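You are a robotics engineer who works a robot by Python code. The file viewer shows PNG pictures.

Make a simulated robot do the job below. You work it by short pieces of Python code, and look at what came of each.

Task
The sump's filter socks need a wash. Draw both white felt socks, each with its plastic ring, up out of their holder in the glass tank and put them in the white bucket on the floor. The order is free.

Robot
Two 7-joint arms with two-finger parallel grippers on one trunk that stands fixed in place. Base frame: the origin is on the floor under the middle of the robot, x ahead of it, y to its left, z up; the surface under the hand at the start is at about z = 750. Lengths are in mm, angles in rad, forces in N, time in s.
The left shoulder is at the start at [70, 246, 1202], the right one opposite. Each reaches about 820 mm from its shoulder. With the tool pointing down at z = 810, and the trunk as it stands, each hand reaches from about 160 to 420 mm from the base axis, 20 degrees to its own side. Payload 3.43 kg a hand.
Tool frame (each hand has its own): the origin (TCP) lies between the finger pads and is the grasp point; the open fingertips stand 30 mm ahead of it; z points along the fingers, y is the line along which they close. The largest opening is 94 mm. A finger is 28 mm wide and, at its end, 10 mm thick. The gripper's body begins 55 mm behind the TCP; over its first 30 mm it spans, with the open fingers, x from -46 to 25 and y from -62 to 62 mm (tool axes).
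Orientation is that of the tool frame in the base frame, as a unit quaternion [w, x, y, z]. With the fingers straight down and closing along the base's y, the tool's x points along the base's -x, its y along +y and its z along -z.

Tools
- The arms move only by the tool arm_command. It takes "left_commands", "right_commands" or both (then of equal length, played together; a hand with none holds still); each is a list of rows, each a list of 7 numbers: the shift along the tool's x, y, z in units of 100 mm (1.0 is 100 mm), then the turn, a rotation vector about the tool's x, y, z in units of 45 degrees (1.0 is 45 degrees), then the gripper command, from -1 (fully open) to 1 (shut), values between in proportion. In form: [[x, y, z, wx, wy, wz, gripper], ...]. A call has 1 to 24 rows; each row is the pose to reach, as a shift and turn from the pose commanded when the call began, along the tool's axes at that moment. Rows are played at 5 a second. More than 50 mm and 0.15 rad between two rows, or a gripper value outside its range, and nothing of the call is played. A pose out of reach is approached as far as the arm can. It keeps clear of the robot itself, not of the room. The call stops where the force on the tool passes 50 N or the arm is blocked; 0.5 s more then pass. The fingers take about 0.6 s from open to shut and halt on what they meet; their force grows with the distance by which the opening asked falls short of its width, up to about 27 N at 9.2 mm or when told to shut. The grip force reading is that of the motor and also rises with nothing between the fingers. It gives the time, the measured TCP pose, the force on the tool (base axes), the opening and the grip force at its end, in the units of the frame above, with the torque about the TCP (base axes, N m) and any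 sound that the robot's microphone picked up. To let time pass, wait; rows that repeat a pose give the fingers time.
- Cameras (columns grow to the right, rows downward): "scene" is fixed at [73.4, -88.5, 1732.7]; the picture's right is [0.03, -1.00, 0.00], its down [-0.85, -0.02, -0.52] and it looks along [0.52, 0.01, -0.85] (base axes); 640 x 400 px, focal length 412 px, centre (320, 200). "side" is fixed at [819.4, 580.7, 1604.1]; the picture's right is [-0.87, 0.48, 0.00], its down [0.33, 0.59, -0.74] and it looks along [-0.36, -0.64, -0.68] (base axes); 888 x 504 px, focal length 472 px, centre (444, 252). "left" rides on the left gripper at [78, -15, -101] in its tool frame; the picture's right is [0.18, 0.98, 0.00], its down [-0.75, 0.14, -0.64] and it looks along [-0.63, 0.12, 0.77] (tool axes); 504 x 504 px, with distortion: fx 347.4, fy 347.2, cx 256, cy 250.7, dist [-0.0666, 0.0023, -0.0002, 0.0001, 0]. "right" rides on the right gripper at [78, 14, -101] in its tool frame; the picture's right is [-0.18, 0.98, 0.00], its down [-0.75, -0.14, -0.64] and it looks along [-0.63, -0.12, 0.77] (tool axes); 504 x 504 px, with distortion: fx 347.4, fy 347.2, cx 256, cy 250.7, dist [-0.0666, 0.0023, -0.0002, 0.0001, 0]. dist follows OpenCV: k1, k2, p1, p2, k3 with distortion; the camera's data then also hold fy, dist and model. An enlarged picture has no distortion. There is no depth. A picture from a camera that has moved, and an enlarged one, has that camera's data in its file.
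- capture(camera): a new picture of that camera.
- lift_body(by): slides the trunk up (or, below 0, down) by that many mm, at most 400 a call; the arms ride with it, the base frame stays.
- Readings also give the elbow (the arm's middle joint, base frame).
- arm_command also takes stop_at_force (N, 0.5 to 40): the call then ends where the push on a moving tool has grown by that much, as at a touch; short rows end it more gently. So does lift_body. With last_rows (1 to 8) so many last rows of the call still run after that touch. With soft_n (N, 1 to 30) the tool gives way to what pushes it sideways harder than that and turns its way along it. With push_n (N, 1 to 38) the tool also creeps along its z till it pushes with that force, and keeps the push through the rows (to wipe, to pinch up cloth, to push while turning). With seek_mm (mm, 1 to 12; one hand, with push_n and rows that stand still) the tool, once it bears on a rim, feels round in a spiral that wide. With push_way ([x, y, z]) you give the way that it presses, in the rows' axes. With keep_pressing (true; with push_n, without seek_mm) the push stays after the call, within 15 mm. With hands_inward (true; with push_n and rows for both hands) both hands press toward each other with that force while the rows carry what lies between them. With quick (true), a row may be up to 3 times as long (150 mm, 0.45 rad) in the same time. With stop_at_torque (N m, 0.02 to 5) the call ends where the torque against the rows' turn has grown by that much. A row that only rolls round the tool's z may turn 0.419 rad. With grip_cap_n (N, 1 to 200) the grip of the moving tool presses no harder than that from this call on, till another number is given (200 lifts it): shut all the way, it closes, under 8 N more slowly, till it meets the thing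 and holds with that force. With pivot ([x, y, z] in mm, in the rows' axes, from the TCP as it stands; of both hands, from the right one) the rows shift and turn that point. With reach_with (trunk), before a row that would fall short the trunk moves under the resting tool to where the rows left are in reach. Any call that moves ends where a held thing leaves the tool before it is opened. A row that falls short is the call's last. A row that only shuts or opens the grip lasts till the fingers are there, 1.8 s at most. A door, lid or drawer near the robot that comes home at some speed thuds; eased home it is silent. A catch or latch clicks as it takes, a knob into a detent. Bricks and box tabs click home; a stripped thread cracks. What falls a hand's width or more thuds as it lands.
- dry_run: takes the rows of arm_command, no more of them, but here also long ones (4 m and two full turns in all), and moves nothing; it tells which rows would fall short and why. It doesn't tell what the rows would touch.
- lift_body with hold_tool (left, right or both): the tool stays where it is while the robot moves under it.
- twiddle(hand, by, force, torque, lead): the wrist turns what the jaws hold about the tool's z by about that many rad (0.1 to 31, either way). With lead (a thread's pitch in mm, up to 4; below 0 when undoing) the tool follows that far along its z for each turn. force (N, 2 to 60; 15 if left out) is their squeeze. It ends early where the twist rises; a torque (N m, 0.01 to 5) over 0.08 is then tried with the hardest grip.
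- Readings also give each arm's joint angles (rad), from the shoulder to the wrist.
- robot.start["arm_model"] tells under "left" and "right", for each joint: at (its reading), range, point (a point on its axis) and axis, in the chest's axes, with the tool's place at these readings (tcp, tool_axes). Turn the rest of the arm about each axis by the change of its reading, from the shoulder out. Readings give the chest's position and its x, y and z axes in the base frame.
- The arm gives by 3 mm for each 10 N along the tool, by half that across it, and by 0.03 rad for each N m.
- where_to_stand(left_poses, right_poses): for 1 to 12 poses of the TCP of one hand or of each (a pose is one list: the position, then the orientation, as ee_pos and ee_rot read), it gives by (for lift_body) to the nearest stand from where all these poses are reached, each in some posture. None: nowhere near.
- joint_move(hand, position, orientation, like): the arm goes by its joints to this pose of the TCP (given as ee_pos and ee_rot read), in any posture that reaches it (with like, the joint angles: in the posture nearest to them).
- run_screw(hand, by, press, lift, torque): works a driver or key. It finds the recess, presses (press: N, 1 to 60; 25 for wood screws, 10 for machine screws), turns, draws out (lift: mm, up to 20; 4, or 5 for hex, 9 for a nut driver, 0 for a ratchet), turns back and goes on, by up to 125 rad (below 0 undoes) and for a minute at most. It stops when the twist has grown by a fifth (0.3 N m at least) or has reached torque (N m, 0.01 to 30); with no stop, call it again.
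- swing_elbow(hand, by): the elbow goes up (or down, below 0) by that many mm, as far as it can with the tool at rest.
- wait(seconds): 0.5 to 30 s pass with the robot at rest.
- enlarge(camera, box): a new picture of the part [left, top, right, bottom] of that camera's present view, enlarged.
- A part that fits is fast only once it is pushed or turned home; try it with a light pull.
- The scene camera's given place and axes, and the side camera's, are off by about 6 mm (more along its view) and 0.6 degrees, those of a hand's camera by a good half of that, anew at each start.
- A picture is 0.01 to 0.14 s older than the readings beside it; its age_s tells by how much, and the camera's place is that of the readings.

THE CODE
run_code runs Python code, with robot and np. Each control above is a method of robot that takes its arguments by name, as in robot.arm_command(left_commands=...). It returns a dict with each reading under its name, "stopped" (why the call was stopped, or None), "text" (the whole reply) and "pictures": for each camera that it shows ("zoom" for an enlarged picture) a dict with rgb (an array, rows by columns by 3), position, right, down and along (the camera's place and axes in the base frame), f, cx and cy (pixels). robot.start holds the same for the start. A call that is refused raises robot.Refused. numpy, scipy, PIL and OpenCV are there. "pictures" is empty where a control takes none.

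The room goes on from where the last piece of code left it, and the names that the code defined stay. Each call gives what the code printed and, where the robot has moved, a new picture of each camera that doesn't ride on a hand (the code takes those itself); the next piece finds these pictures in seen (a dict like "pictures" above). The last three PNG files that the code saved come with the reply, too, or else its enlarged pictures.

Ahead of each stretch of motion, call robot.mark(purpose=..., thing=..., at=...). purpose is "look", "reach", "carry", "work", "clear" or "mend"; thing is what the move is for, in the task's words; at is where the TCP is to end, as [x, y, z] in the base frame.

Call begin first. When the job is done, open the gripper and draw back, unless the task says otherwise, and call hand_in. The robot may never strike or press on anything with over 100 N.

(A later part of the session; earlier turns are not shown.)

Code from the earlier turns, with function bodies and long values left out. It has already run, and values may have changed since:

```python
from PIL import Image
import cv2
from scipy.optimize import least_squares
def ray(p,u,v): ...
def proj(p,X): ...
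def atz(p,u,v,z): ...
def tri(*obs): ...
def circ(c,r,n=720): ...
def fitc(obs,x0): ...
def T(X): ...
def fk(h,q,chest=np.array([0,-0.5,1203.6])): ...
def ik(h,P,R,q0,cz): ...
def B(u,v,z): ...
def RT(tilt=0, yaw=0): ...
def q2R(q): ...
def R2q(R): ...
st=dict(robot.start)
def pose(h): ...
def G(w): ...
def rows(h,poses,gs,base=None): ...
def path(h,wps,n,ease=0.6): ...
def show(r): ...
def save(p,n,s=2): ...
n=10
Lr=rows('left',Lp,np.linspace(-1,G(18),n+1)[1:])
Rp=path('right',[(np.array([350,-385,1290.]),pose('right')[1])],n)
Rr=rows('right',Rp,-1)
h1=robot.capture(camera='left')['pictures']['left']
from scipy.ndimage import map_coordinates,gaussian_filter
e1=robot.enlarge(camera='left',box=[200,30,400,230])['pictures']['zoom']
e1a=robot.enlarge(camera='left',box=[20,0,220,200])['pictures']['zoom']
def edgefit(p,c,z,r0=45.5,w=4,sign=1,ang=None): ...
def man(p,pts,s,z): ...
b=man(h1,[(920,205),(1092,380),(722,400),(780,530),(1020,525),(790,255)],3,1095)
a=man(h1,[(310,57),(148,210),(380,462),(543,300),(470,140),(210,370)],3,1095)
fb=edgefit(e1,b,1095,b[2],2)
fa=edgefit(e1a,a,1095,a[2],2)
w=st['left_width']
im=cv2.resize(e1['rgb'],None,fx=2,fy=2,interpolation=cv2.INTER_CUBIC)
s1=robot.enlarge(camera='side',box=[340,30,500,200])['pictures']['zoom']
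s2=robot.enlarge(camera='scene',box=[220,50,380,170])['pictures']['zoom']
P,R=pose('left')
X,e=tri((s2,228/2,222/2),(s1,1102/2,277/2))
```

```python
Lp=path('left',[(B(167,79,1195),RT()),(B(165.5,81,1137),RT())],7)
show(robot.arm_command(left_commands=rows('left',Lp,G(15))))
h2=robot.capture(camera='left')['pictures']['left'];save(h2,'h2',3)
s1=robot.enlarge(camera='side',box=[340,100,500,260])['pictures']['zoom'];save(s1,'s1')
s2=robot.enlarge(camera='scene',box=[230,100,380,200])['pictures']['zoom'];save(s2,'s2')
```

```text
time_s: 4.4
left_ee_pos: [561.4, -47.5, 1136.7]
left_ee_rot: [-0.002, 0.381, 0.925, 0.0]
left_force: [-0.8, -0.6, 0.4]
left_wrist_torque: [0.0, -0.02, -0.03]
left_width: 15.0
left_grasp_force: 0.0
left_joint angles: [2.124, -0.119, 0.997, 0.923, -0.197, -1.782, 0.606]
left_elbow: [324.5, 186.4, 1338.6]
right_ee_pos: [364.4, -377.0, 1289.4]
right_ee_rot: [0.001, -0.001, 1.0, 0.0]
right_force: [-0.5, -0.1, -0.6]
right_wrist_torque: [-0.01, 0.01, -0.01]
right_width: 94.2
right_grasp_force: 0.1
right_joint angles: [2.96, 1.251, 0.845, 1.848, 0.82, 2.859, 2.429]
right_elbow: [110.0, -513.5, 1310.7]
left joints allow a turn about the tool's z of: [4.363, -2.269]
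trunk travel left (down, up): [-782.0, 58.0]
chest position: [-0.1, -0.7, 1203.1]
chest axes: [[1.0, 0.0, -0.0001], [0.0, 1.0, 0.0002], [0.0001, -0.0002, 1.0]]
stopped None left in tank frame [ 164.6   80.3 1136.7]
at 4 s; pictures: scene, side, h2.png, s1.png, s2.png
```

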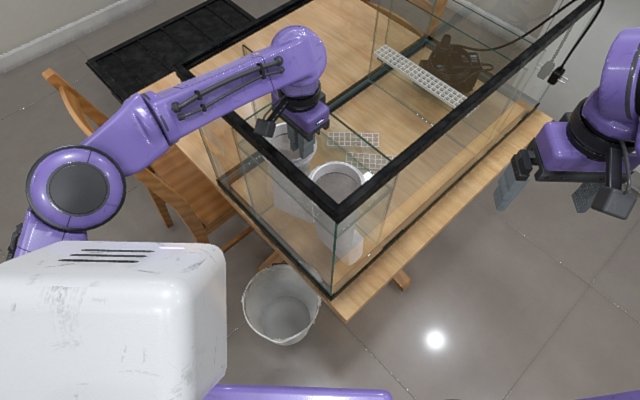

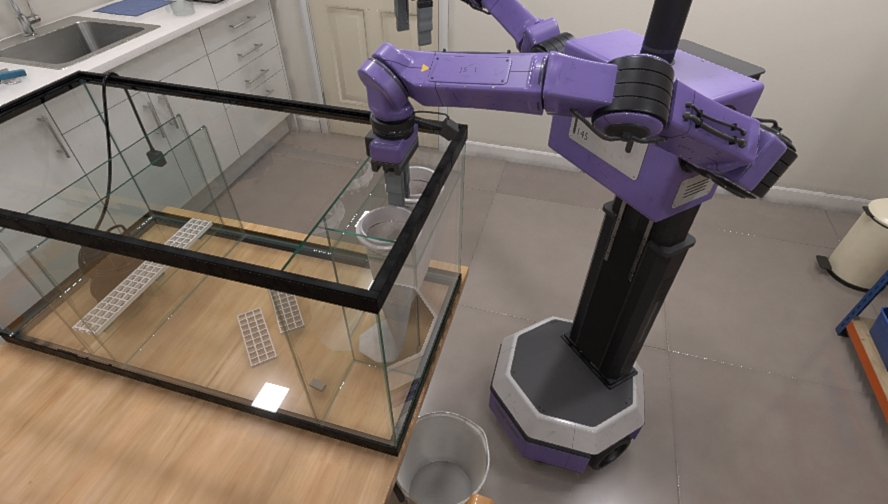

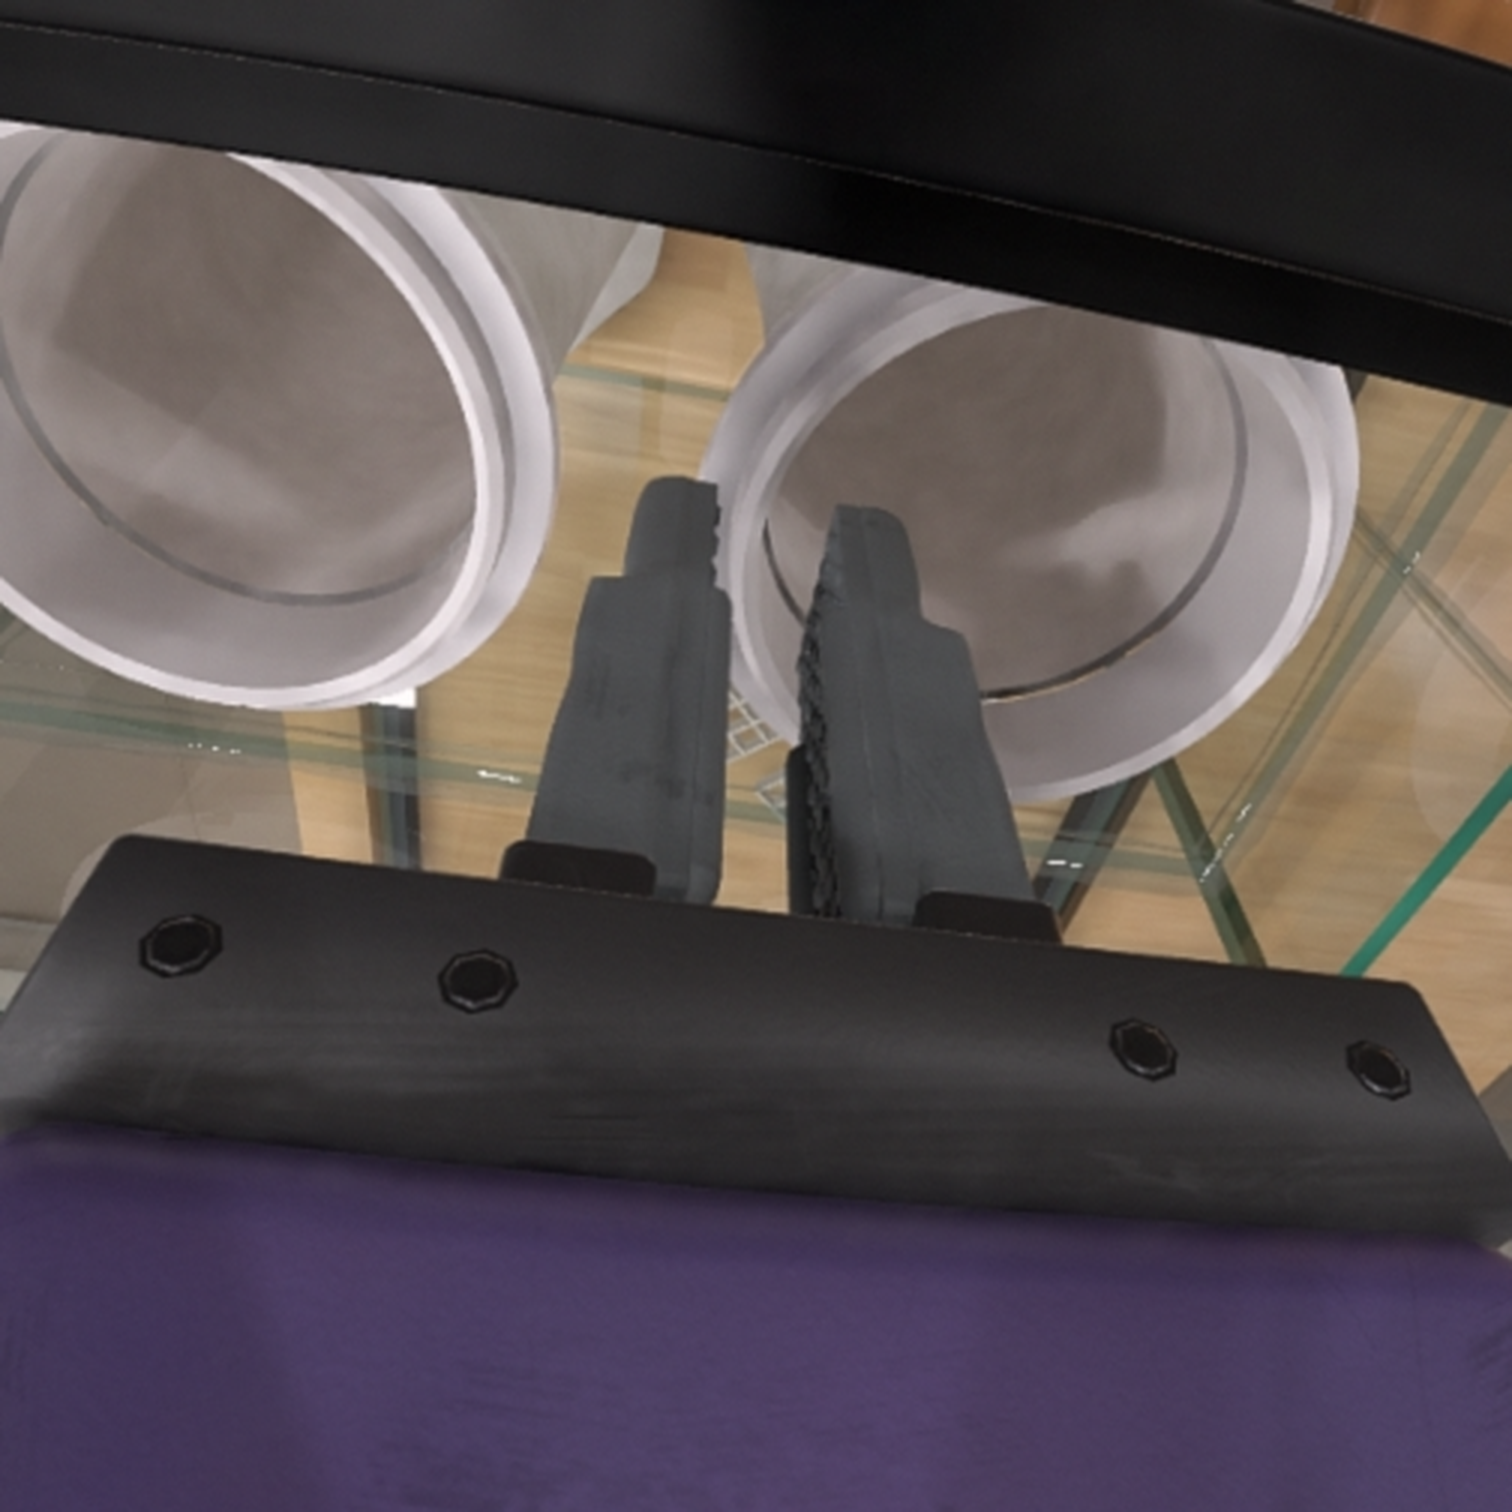

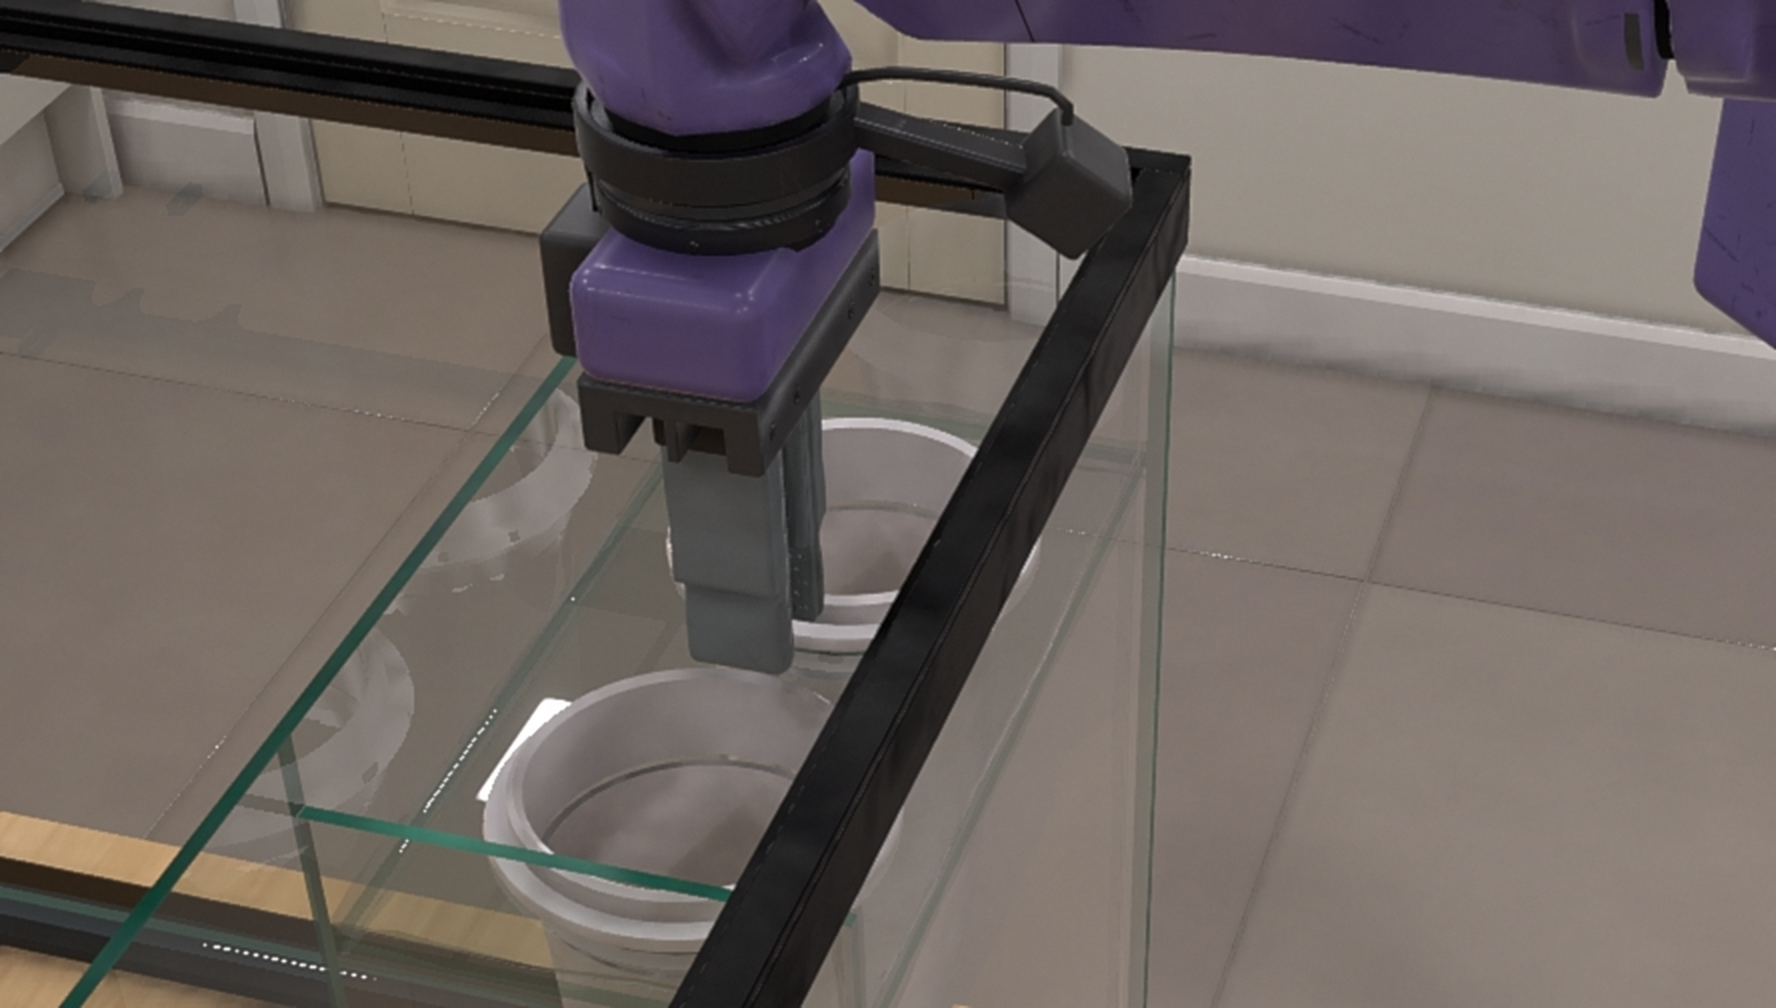

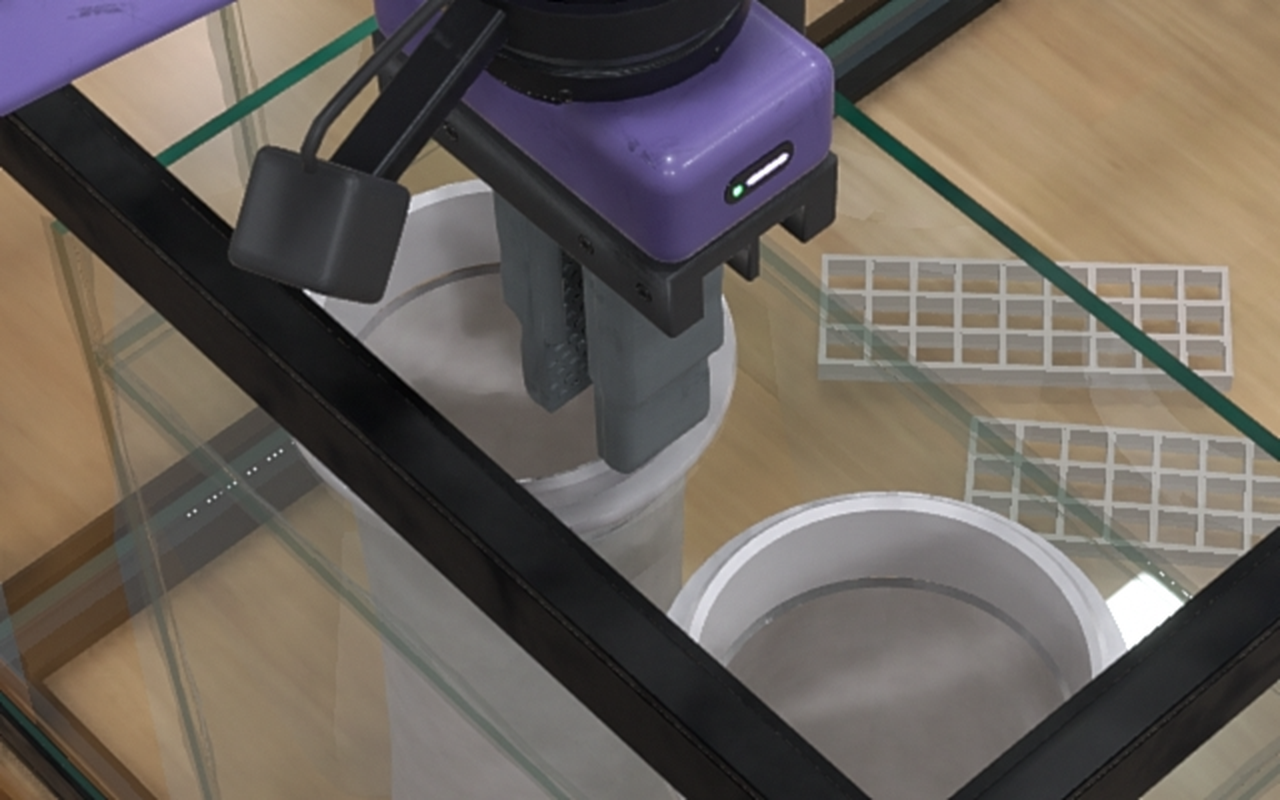

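```python
for z in (1089,1092,1095,1098):
    fb=edgefit(e1,[591.3,-15.8],z,44.5,2)[0]
    b2=man(h2,[(1045,306),(880,366),(768,512),(1309,520),(1265,388),(1200,712),(1050,783)],3,z)
    a2=man(h2,[(230,153),(400,310),(477,500),(400,648),(240,690),(0,583)],3,z)
    fa=edgefit(e1a,[498,-111],z,44.5,2)[0]
    print(z,T(fb),T(b2),'|',T(fa),T(a2))
P,R=pose('left')
for u,v in [(718,485),(835,506)]:
    o,d=ray(h2,u/3,v/3);o=R.T@(o-P);d=R.T@d;print(o+d*(29-o[2])/d[2])
```

```text
1089 [208.9  79.8  44. ] [209.7  82.5  45. ] | [73.  82.  45.7] [73.2 83.7 45.8]
1092 [208.9  80.4  45. ] [208.5  80.9  44.1] | [74.  81.  45.1] [74.7 82.1 44.9]
1095 [208.2  79.3  44.4] [207.4  79.3  43.2] | [74.9 79.9 44.6] [76.3 80.5 43.9]
1098 [207.5  78.3  43.9] [206.2  77.7  42.3] | [75.8 78.9 44. ] [77.9 78.9 43. ]
[14.433 -8.784 29.   ]
[14.328  7.441 29.   ]
at 4 s; pictures: none, as the robot has not moved
```

```python
zs=[1132,1127,1123,1120,1118]+list(np.arange(1117,1107.9,-1.))
show(robot.arm_command(left_commands=rows('left',[(B(165.2,81.5,z),RT()) for z in zs],G(15)),stop_at_force=3))
h3=robot.enlarge(camera='left',box=[170,100,350,280])['pictures']['zoom'];save(h3,'h3',2)
s1=robot.enlarge(camera='side',box=[350,170,450,255])['pictures']['zoom'];save(s1,'s1')
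s2=robot.enlarge(camera='scene',box=[245,115,355,185])['pictures']['zoom'];save(s2,'s2')
```

```text
time_s: 7.8
left_ee_pos: [562.8, -49.3, 1112.9]
left_ee_rot: [-0.002, 0.381, 0.924, 0.0]
left_force: [0.1, 0.3, 0.4]
left_wrist_torque: [-0.01, 0.0, -0.03]
left_width: 15.0
left_grasp_force: 0.0
left_joint angles: [2.094, -0.122, 0.972, 0.941, -0.232, -1.719, 0.581]
left_elbow: [325.5, 185.0, 1329.3]
right_ee_pos: [364.4, -377.2, 1289.3]
right_ee_rot: [0.001, -0.001, 1.0, 0.001]
right_force: [-0.4, 0.6, 0.0]
right_wrist_torque: [-0.02, 0.0, -0.01]
right_width: 94.2
right_grasp_force: 0.0
right_joint angles: [2.96, 1.251, 0.845, 1.848, 0.82, 2.859, 2.429]
right_elbow: [110.0, -513.5, 1310.7]
left joints allow a turn about the tool's z of: [4.363, -2.094]
trunk travel left (down, up): [-782.0, 58.0]
chest position: [-0.1, -0.8, 1203.1]
chest axes: [[1.0, 0.0, -0.0002], [0.0, 1.0, 0.0002], [0.0002, -0.0002, 1.0]]
stopped in row 14 (left hand): the force on the tool changed by as much as was asked; the commanded pose now lies on the row's line, as far along as the tool got
stopped stopped in row 14 (left hand): the force on the tool changed by as much as was asked; the commanded pose now lies on the row's line, as far along as the tool got left in tank frame [ 164.3   82.6 1112.9]
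at 8 s; pictures: scene, side, h3.png, s1.png, s2.png
```

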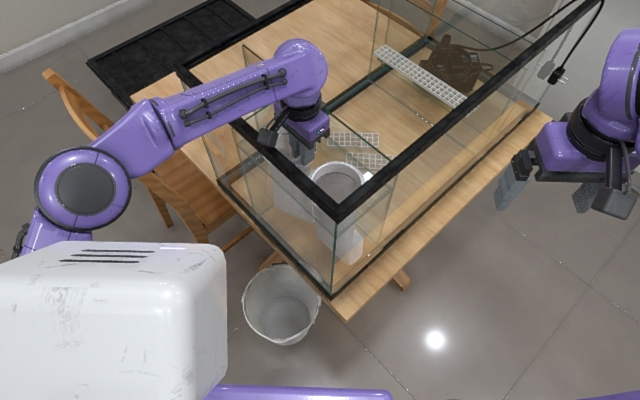

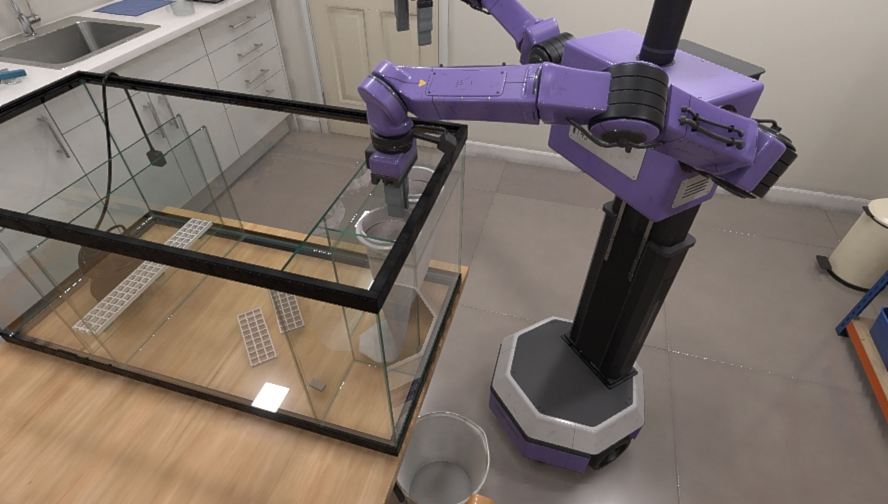

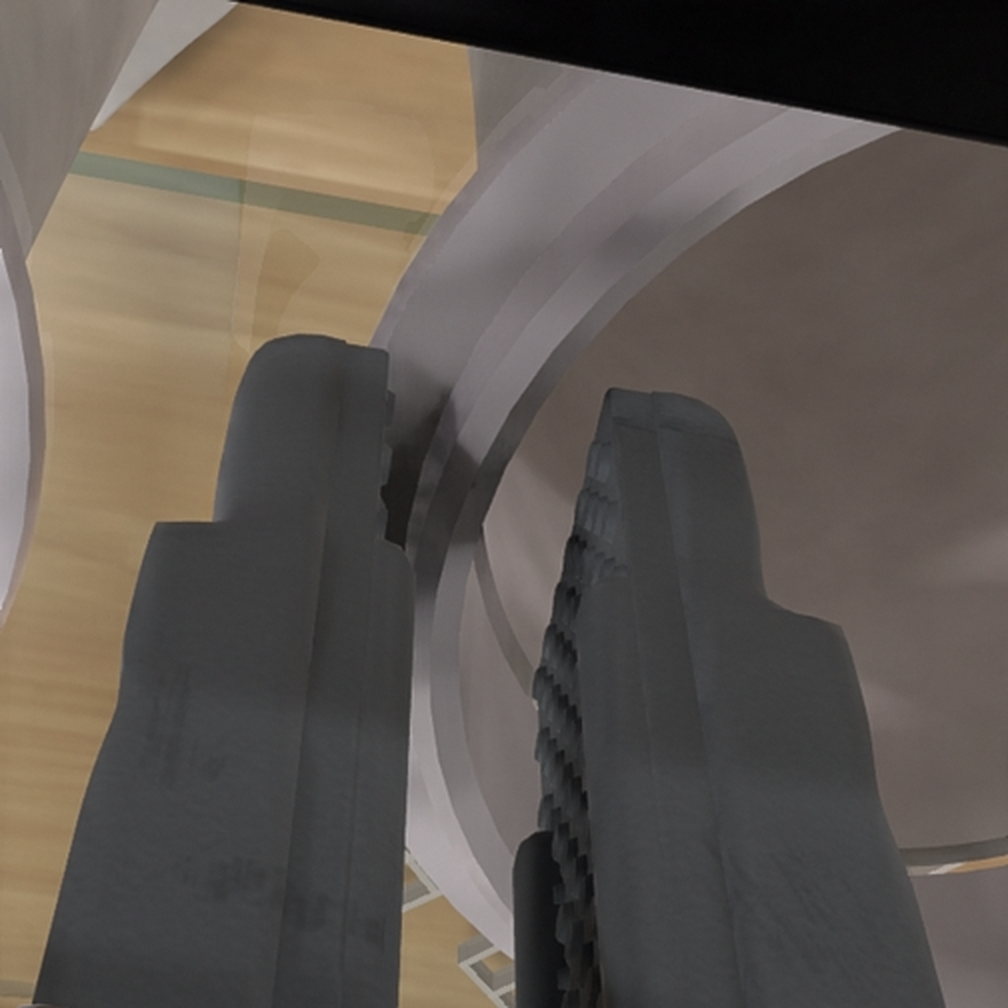

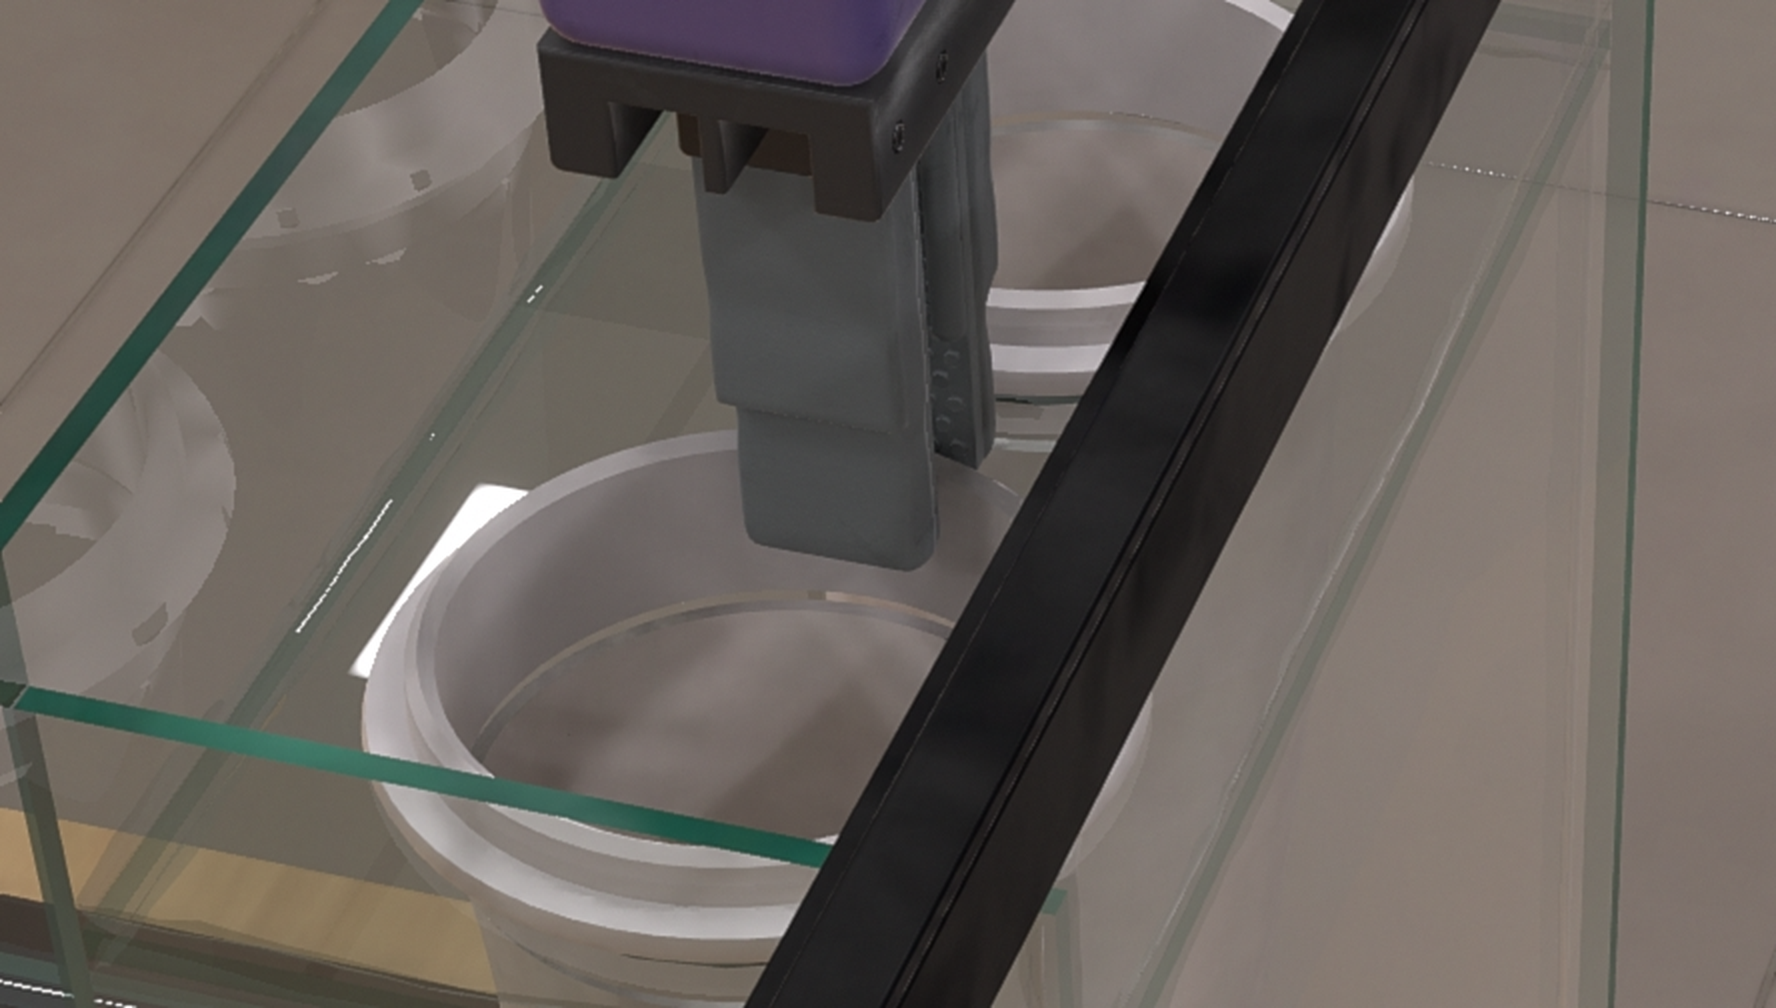

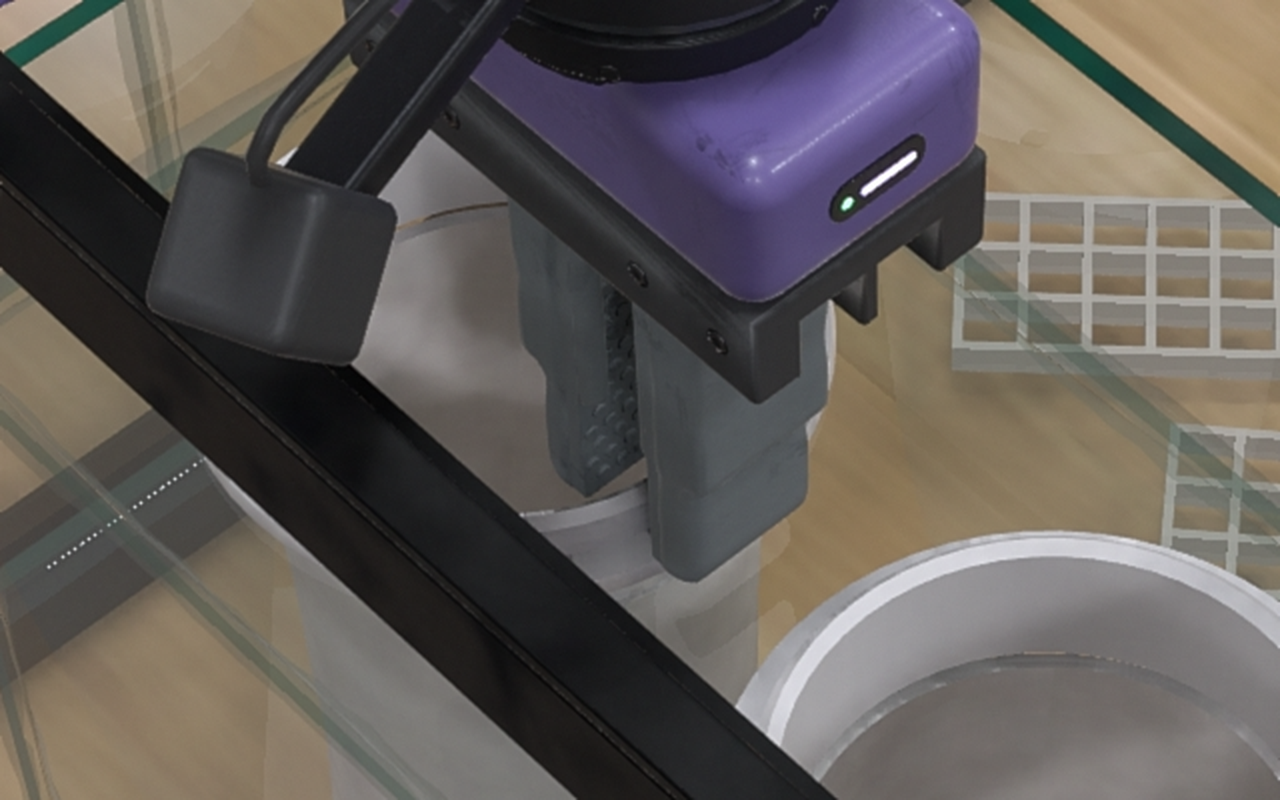

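```python
P,R=pose('left')
e3=robot.enlarge(camera='left',box=[220,60,504,344])['pictures']['zoom'];save(e3,'e3')
for z in (1089,1090,1091,1092):
    f=edgefit(e3,B(209.5,82,0),z,45,2.5,ang=np.radians(45+np.r_[np.arange(-100,10,4),np.arange(140,200,3)]))
    print(z,f,R.T@(np.r_[f[0][:2],z]-P))
```

```text
1089 (array([593.893, -17.006,  44.847]), 0.08, 48) [ 0.618 44.86  23.834]
1090 (array([593.137, -16.898,  44.487]), 0.08, 48) [ 1.233 44.402 22.837]
1091 (array([592.377, -16.802,  44.125]), 0.08, 48) [ 1.844 43.934 21.84 ]
1092 (array([592.701, -19.54 ,  44.478]), 0.68, 48) [-0.312 42.218 20.835]
at 8 s; pictures: e3.png
```

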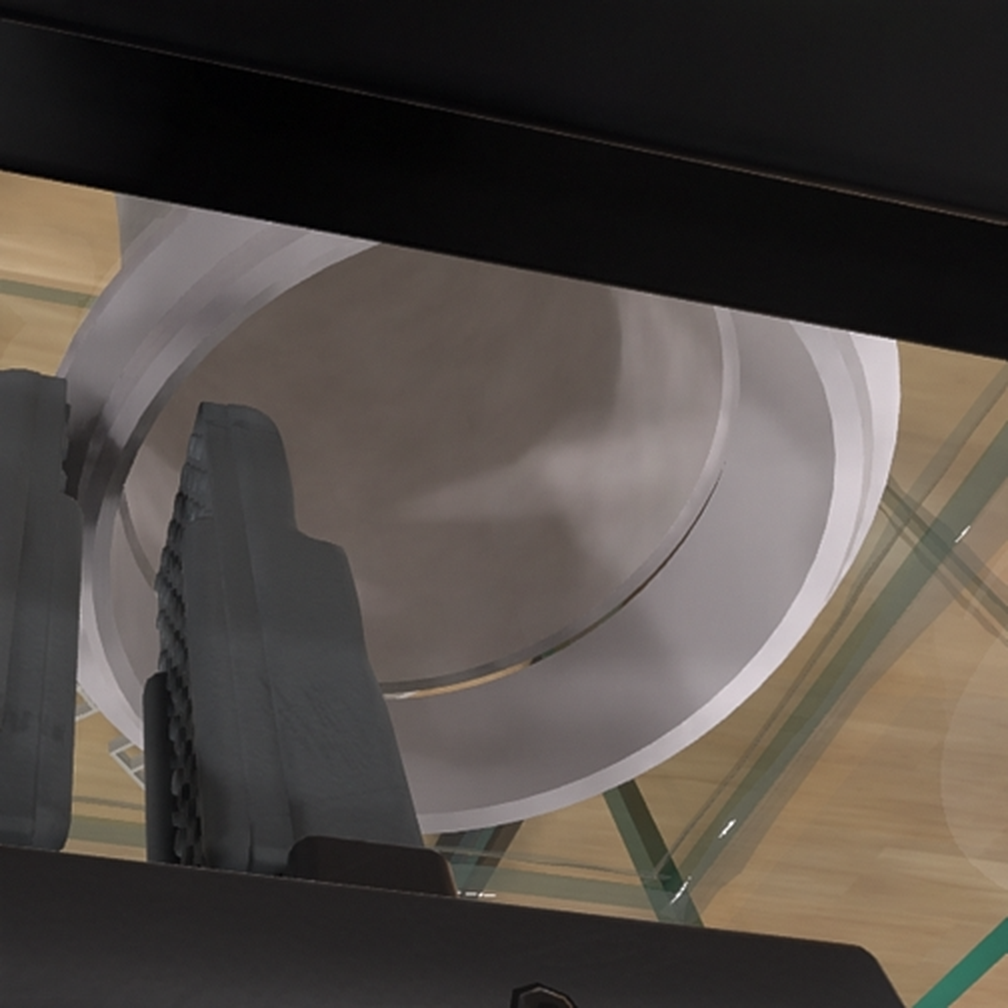

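```python
r=robot.arm_command(left_commands=[[0,0,0,0,0,0,1]]);st.update({k:v for k,v in r.items() if k!='pictures'})
print(r['left_width'],r['left_grasp_force'],r['left_force'],r['left_ee_pos'])
if r['left_width']>1 and r['left_grasp_force']>10:
    robot.mark(purpose='work',thing='far filter sock: draw it up out of the holder',at=[float(x) for x in B(164.5,-10,1490)])
    show(robot.lift_body(by=56,stop_at_force=18))
h=robot.capture(camera='left')['pictures']['left'];save(h,'h',2)
s1=robot.enlarge(camera='side',box=[300,100,500,380])['pictures']['zoom'];save(s1,'s1')
s2=robot.enlarge(camera='scene',box=[200,80,400,240])['pictures']['zoom'];save(s2,'s2')
```

```text
6.1 26.8 [-0.3, 0.1, 0.2] [563.0, -48.6, 1112.5]
time_s: 12.5
left_ee_pos: [564.8, -48.0, 1168.7]
left_ee_rot: [-0.002, 0.381, 0.924, -0.001]
left_force: [-0.3, 0.0, -0.1]
left_wrist_torque: [-0.09, 0.0, -0.01]
left_width: 6.1
left_grasp_force: 27.4
left_joint angles: [2.093, -0.12, 0.976, 0.941, -0.232, -1.721, 0.581]
left_elbow: [325.7, 187.0, 1383.5]
right_ee_pos: [364.2, -376.9, 1345.3]
right_ee_rot: [0.001, -0.001, 1.0, 0.0]
right_force: [0.5, 0.6, -0.1]
right_wrist_torque: [0.02, -0.03, 0.02]
right_width: 94.2
right_grasp_force: 0.0
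right_joint angles: [2.962, 1.248, 0.843, 1.847, 0.826, 2.855, 2.431]
right_elbow: [109.7, -513.3, 1364.7]
trunk travel left (down, up): [-838.0, 2.0]
chest position: [-0.4, -0.5, 1255.8]
chest axes: [[1.0, 0.0, -0.0002], [0.0, 1.0, 0.0002], [0.0002, -0.0002, 1.0]]
stopped None left in tank frame [ 166.7   83.1 1168.7]
at 12 s; pictures: scene, side, h.png, s1.png, s2.png
```

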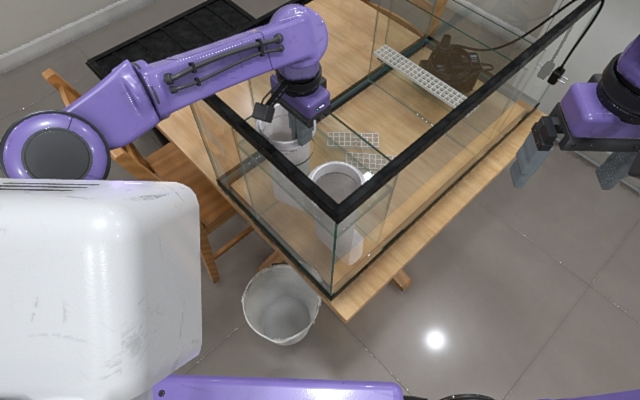

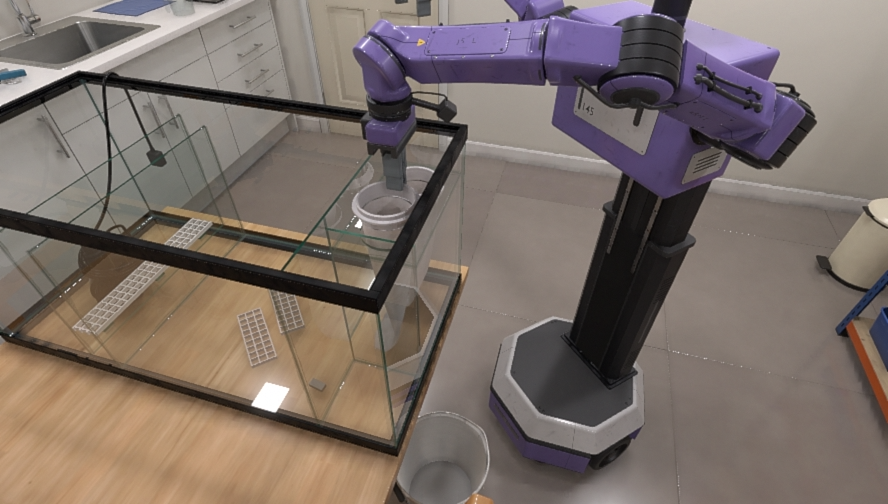

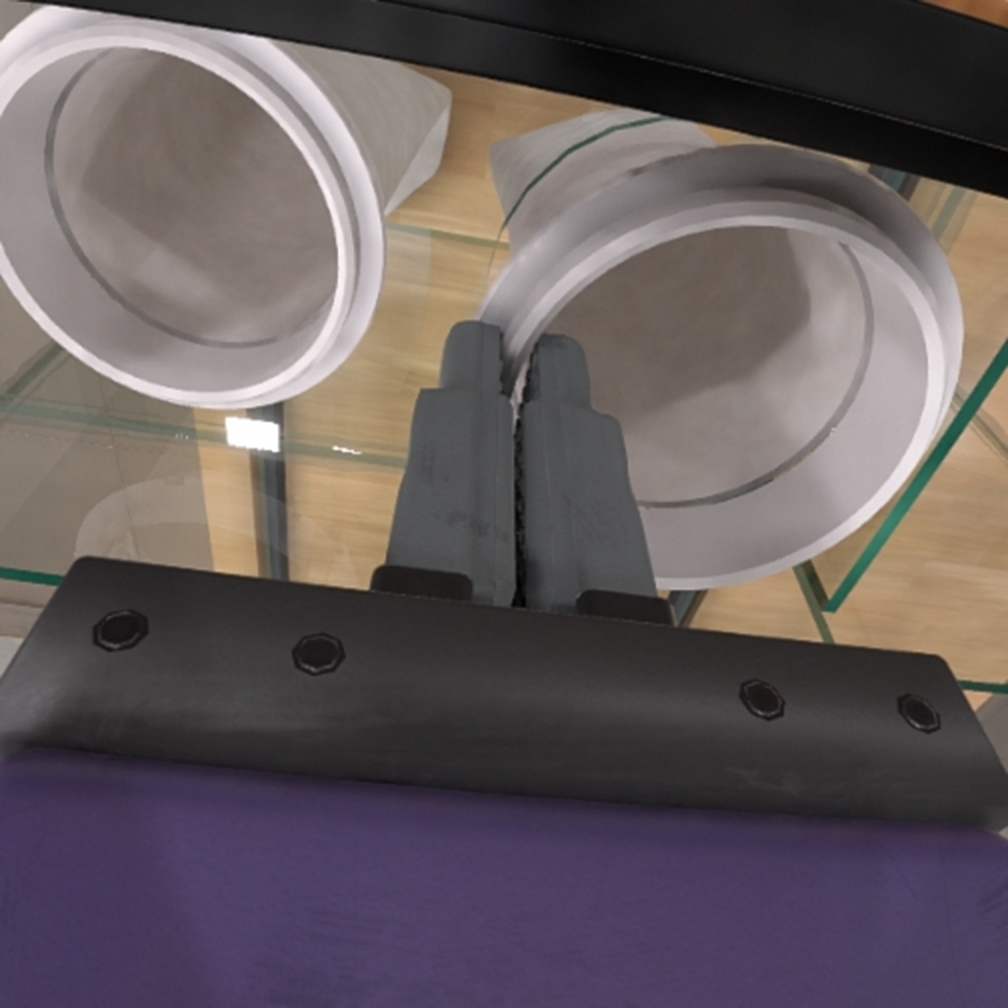

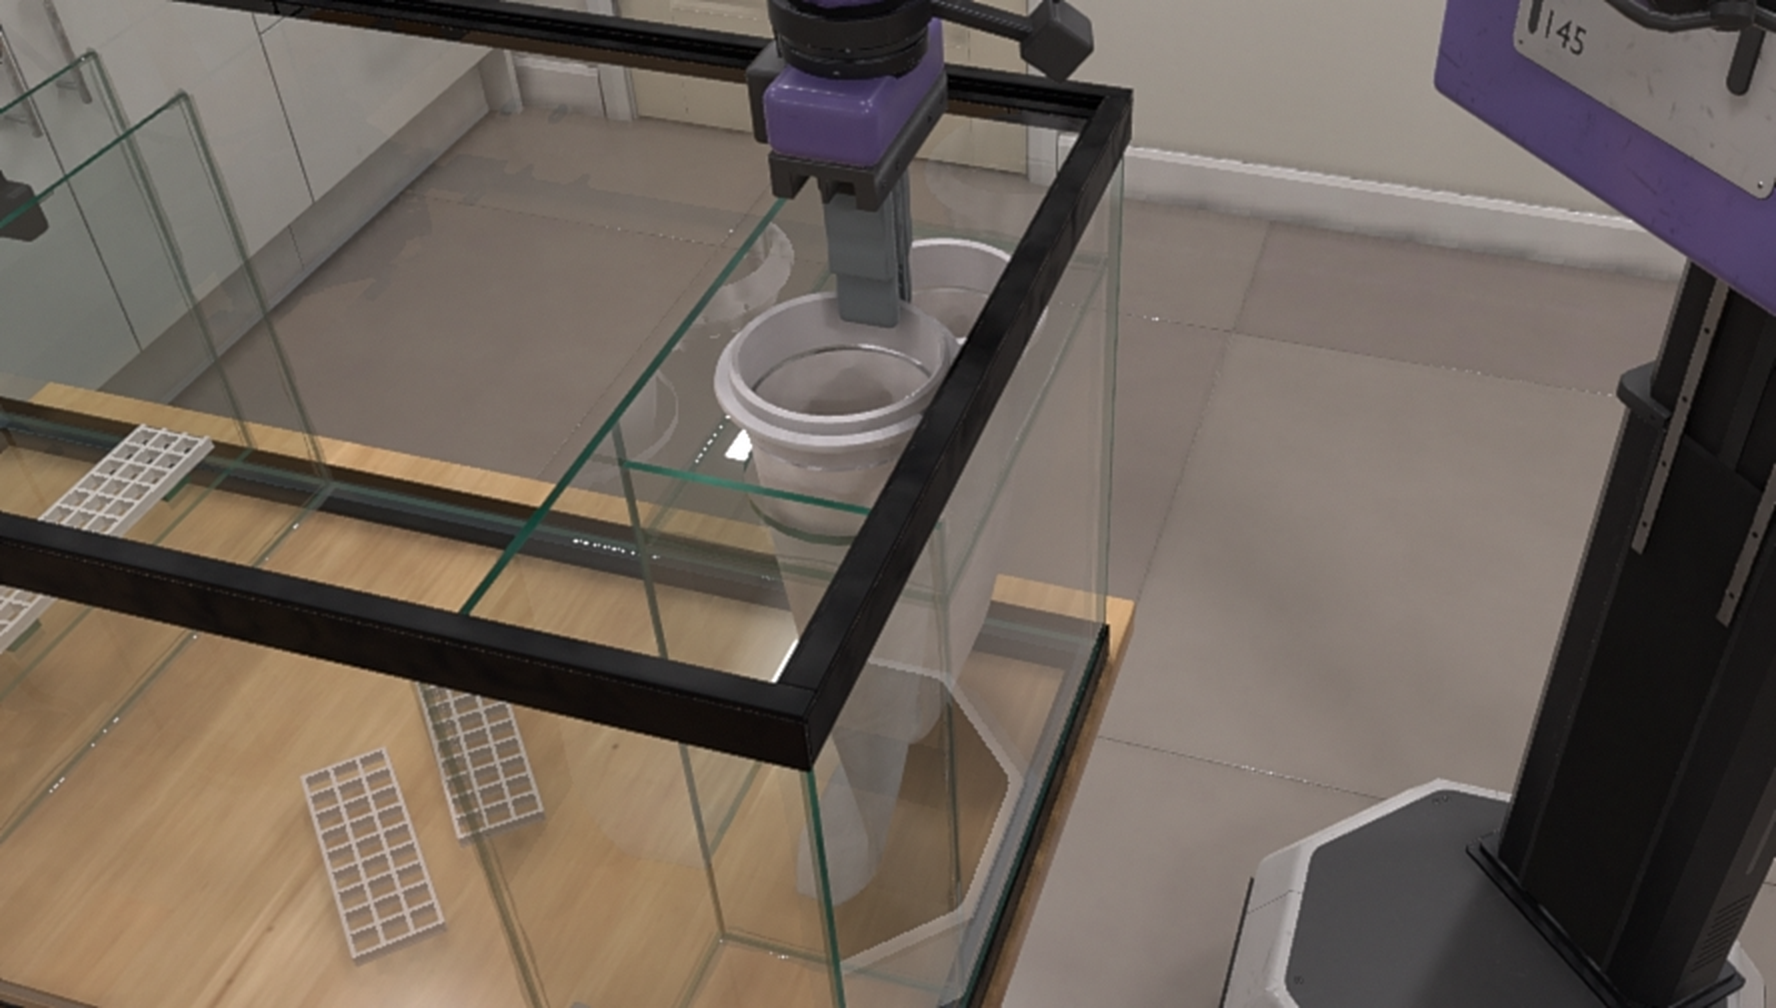

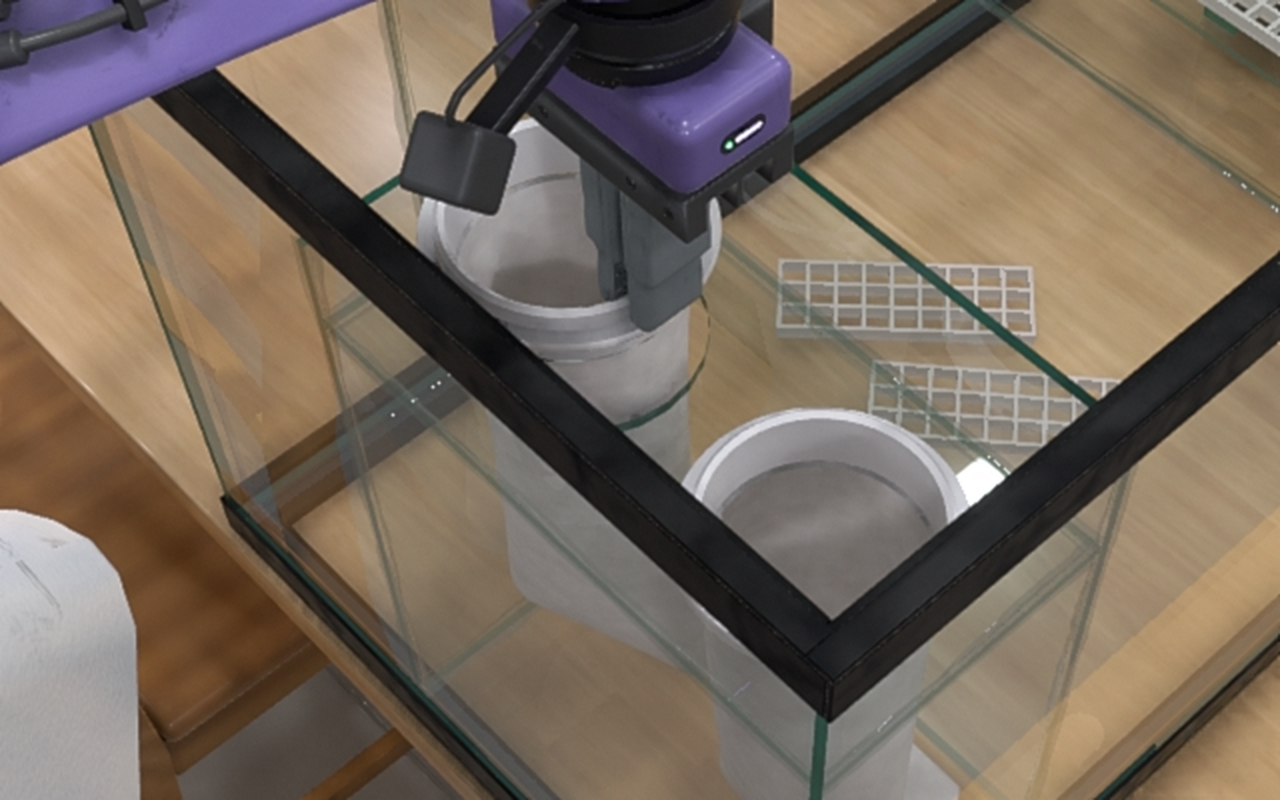

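```python
def onaxis(u,z,t,v0=82.8):return (B(u,v0-(z-1078)*np.tan(np.radians(t)),z),RT(t))
wps=[onaxis(166,1250,0),onaxis(166,1320,3),onaxis(166,1370,5.7),onaxis(166,1405,7.5)]
Lp=path('left',wps,20,ease=0)
q=np.array(st['left_joint angles'])
for P,R in Lp[1::2]:
    q,e=ik('left',P,R,q,1256);print(T(P),q,round(e,1))
Lr=rows('left',Lp,1);d=robot.dry_run(left_commands=Lr)['text'];print(d)
if d.startswith('every row'):
    show(robot.arm_command(left_commands=Lr,stop_at_force=7))
    h=robot.capture(camera='left')['pictures']['left'];save(h,'h',2)
    s1=robot.enlarge(camera='side',box=[280,0,520,280])['pictures']['zoom'];save(s1,'s1')
    s2=robot.enlarge(camera='scene',box=[150,0,400,210])['pictures']['zoom'];save(s2,'s2')
```

```text
[ 166.5   83.2 1193.1] [ 2.114 -0.137  0.991  0.881 -0.183 -1.802  0.597] 0.0
[ 166.3   83.1 1217.4] [ 2.135 -0.151  1.005  0.828 -0.134 -1.878  0.618] 0.0
[ 166.1   82.9 1241.6] [ 2.153 -0.17   1.019  0.762 -0.083 -1.962  0.64 ] 0.0
[ 165.9   81.7 1265.7] [ 2.171 -0.188  1.033  0.697 -0.033 -2.043  0.664] 0.0
[ 165.9   77.4 1289.7] [ 2.205 -0.181  1.048  0.681 -0.001 -2.084  0.68 ] 0.0
[ 166.    71.7 1313.4] [ 2.242 -0.165  1.064  0.679  0.024 -2.113  0.694] 0.0
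[ 166.    65.4 1336.8] [ 2.277 -0.153  1.078  0.668  0.054 -2.15   0.71 ] 0.0
[ 166.    57.4 1359.8] [ 2.314 -0.134  1.092  0.668  0.081 -2.18   0.725] 0.0
[ 166.    48.9 1382.5] [ 2.349 -0.12   1.104  0.658  0.113 -2.218  0.744] 0.0
[ 166.    39.7 1405. ] [ 2.381 -0.109  1.116  0.641  0.149 -2.264  0.765] 0.0
every row is in reach
time_s: 22.7
left_ee_pos: [530.1, -17.7, 1403.9]
left_ee_rot: [0.062, 0.38, 0.923, -0.024]
left_force: [0.6, -0.2, -0.6]
left_wrist_torque: [0.01, 0.03, 0.0]
left_width: 6.1
left_grasp_force: 26.9
left_joint angles: [2.403, -0.084, 1.094, 0.707, 0.14, -2.208, 0.742]
left_elbow: [275.4, 196.5, 1461.7]
right_ee_pos: [364.1, -377.0, 1345.4]
right_ee_rot: [0.001, -0.001, 1.0, 0.0]
right_force: [-0.3, 0.1, 0.0]
right_wrist_torque: [0.01, 0.02, 0.02]
right_width: 94.2
right_grasp_force: 0.0
right_joint angles: [2.958, 1.251, 0.845, 1.85, 0.824, 2.854, 2.435]
right_elbow: [109.7, -513.3, 1364.7]
left joints allow a turn about the tool's z of: [4.363, -2.443]
trunk travel left (down, up): [-838.0, 2.0]
chest position: [0.4, -0.3, 1259.6]
chest axes: [[1.0, 0.0, -0.0002], [0.0, 1.0, 0.0003], [0.0002, -0.0003, 1.0]]
stopped None left in tank frame [ 163.8   37.1 1403.9]
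at 23 s; pictures: scene, side, h.png, s1.png, s2.png
```

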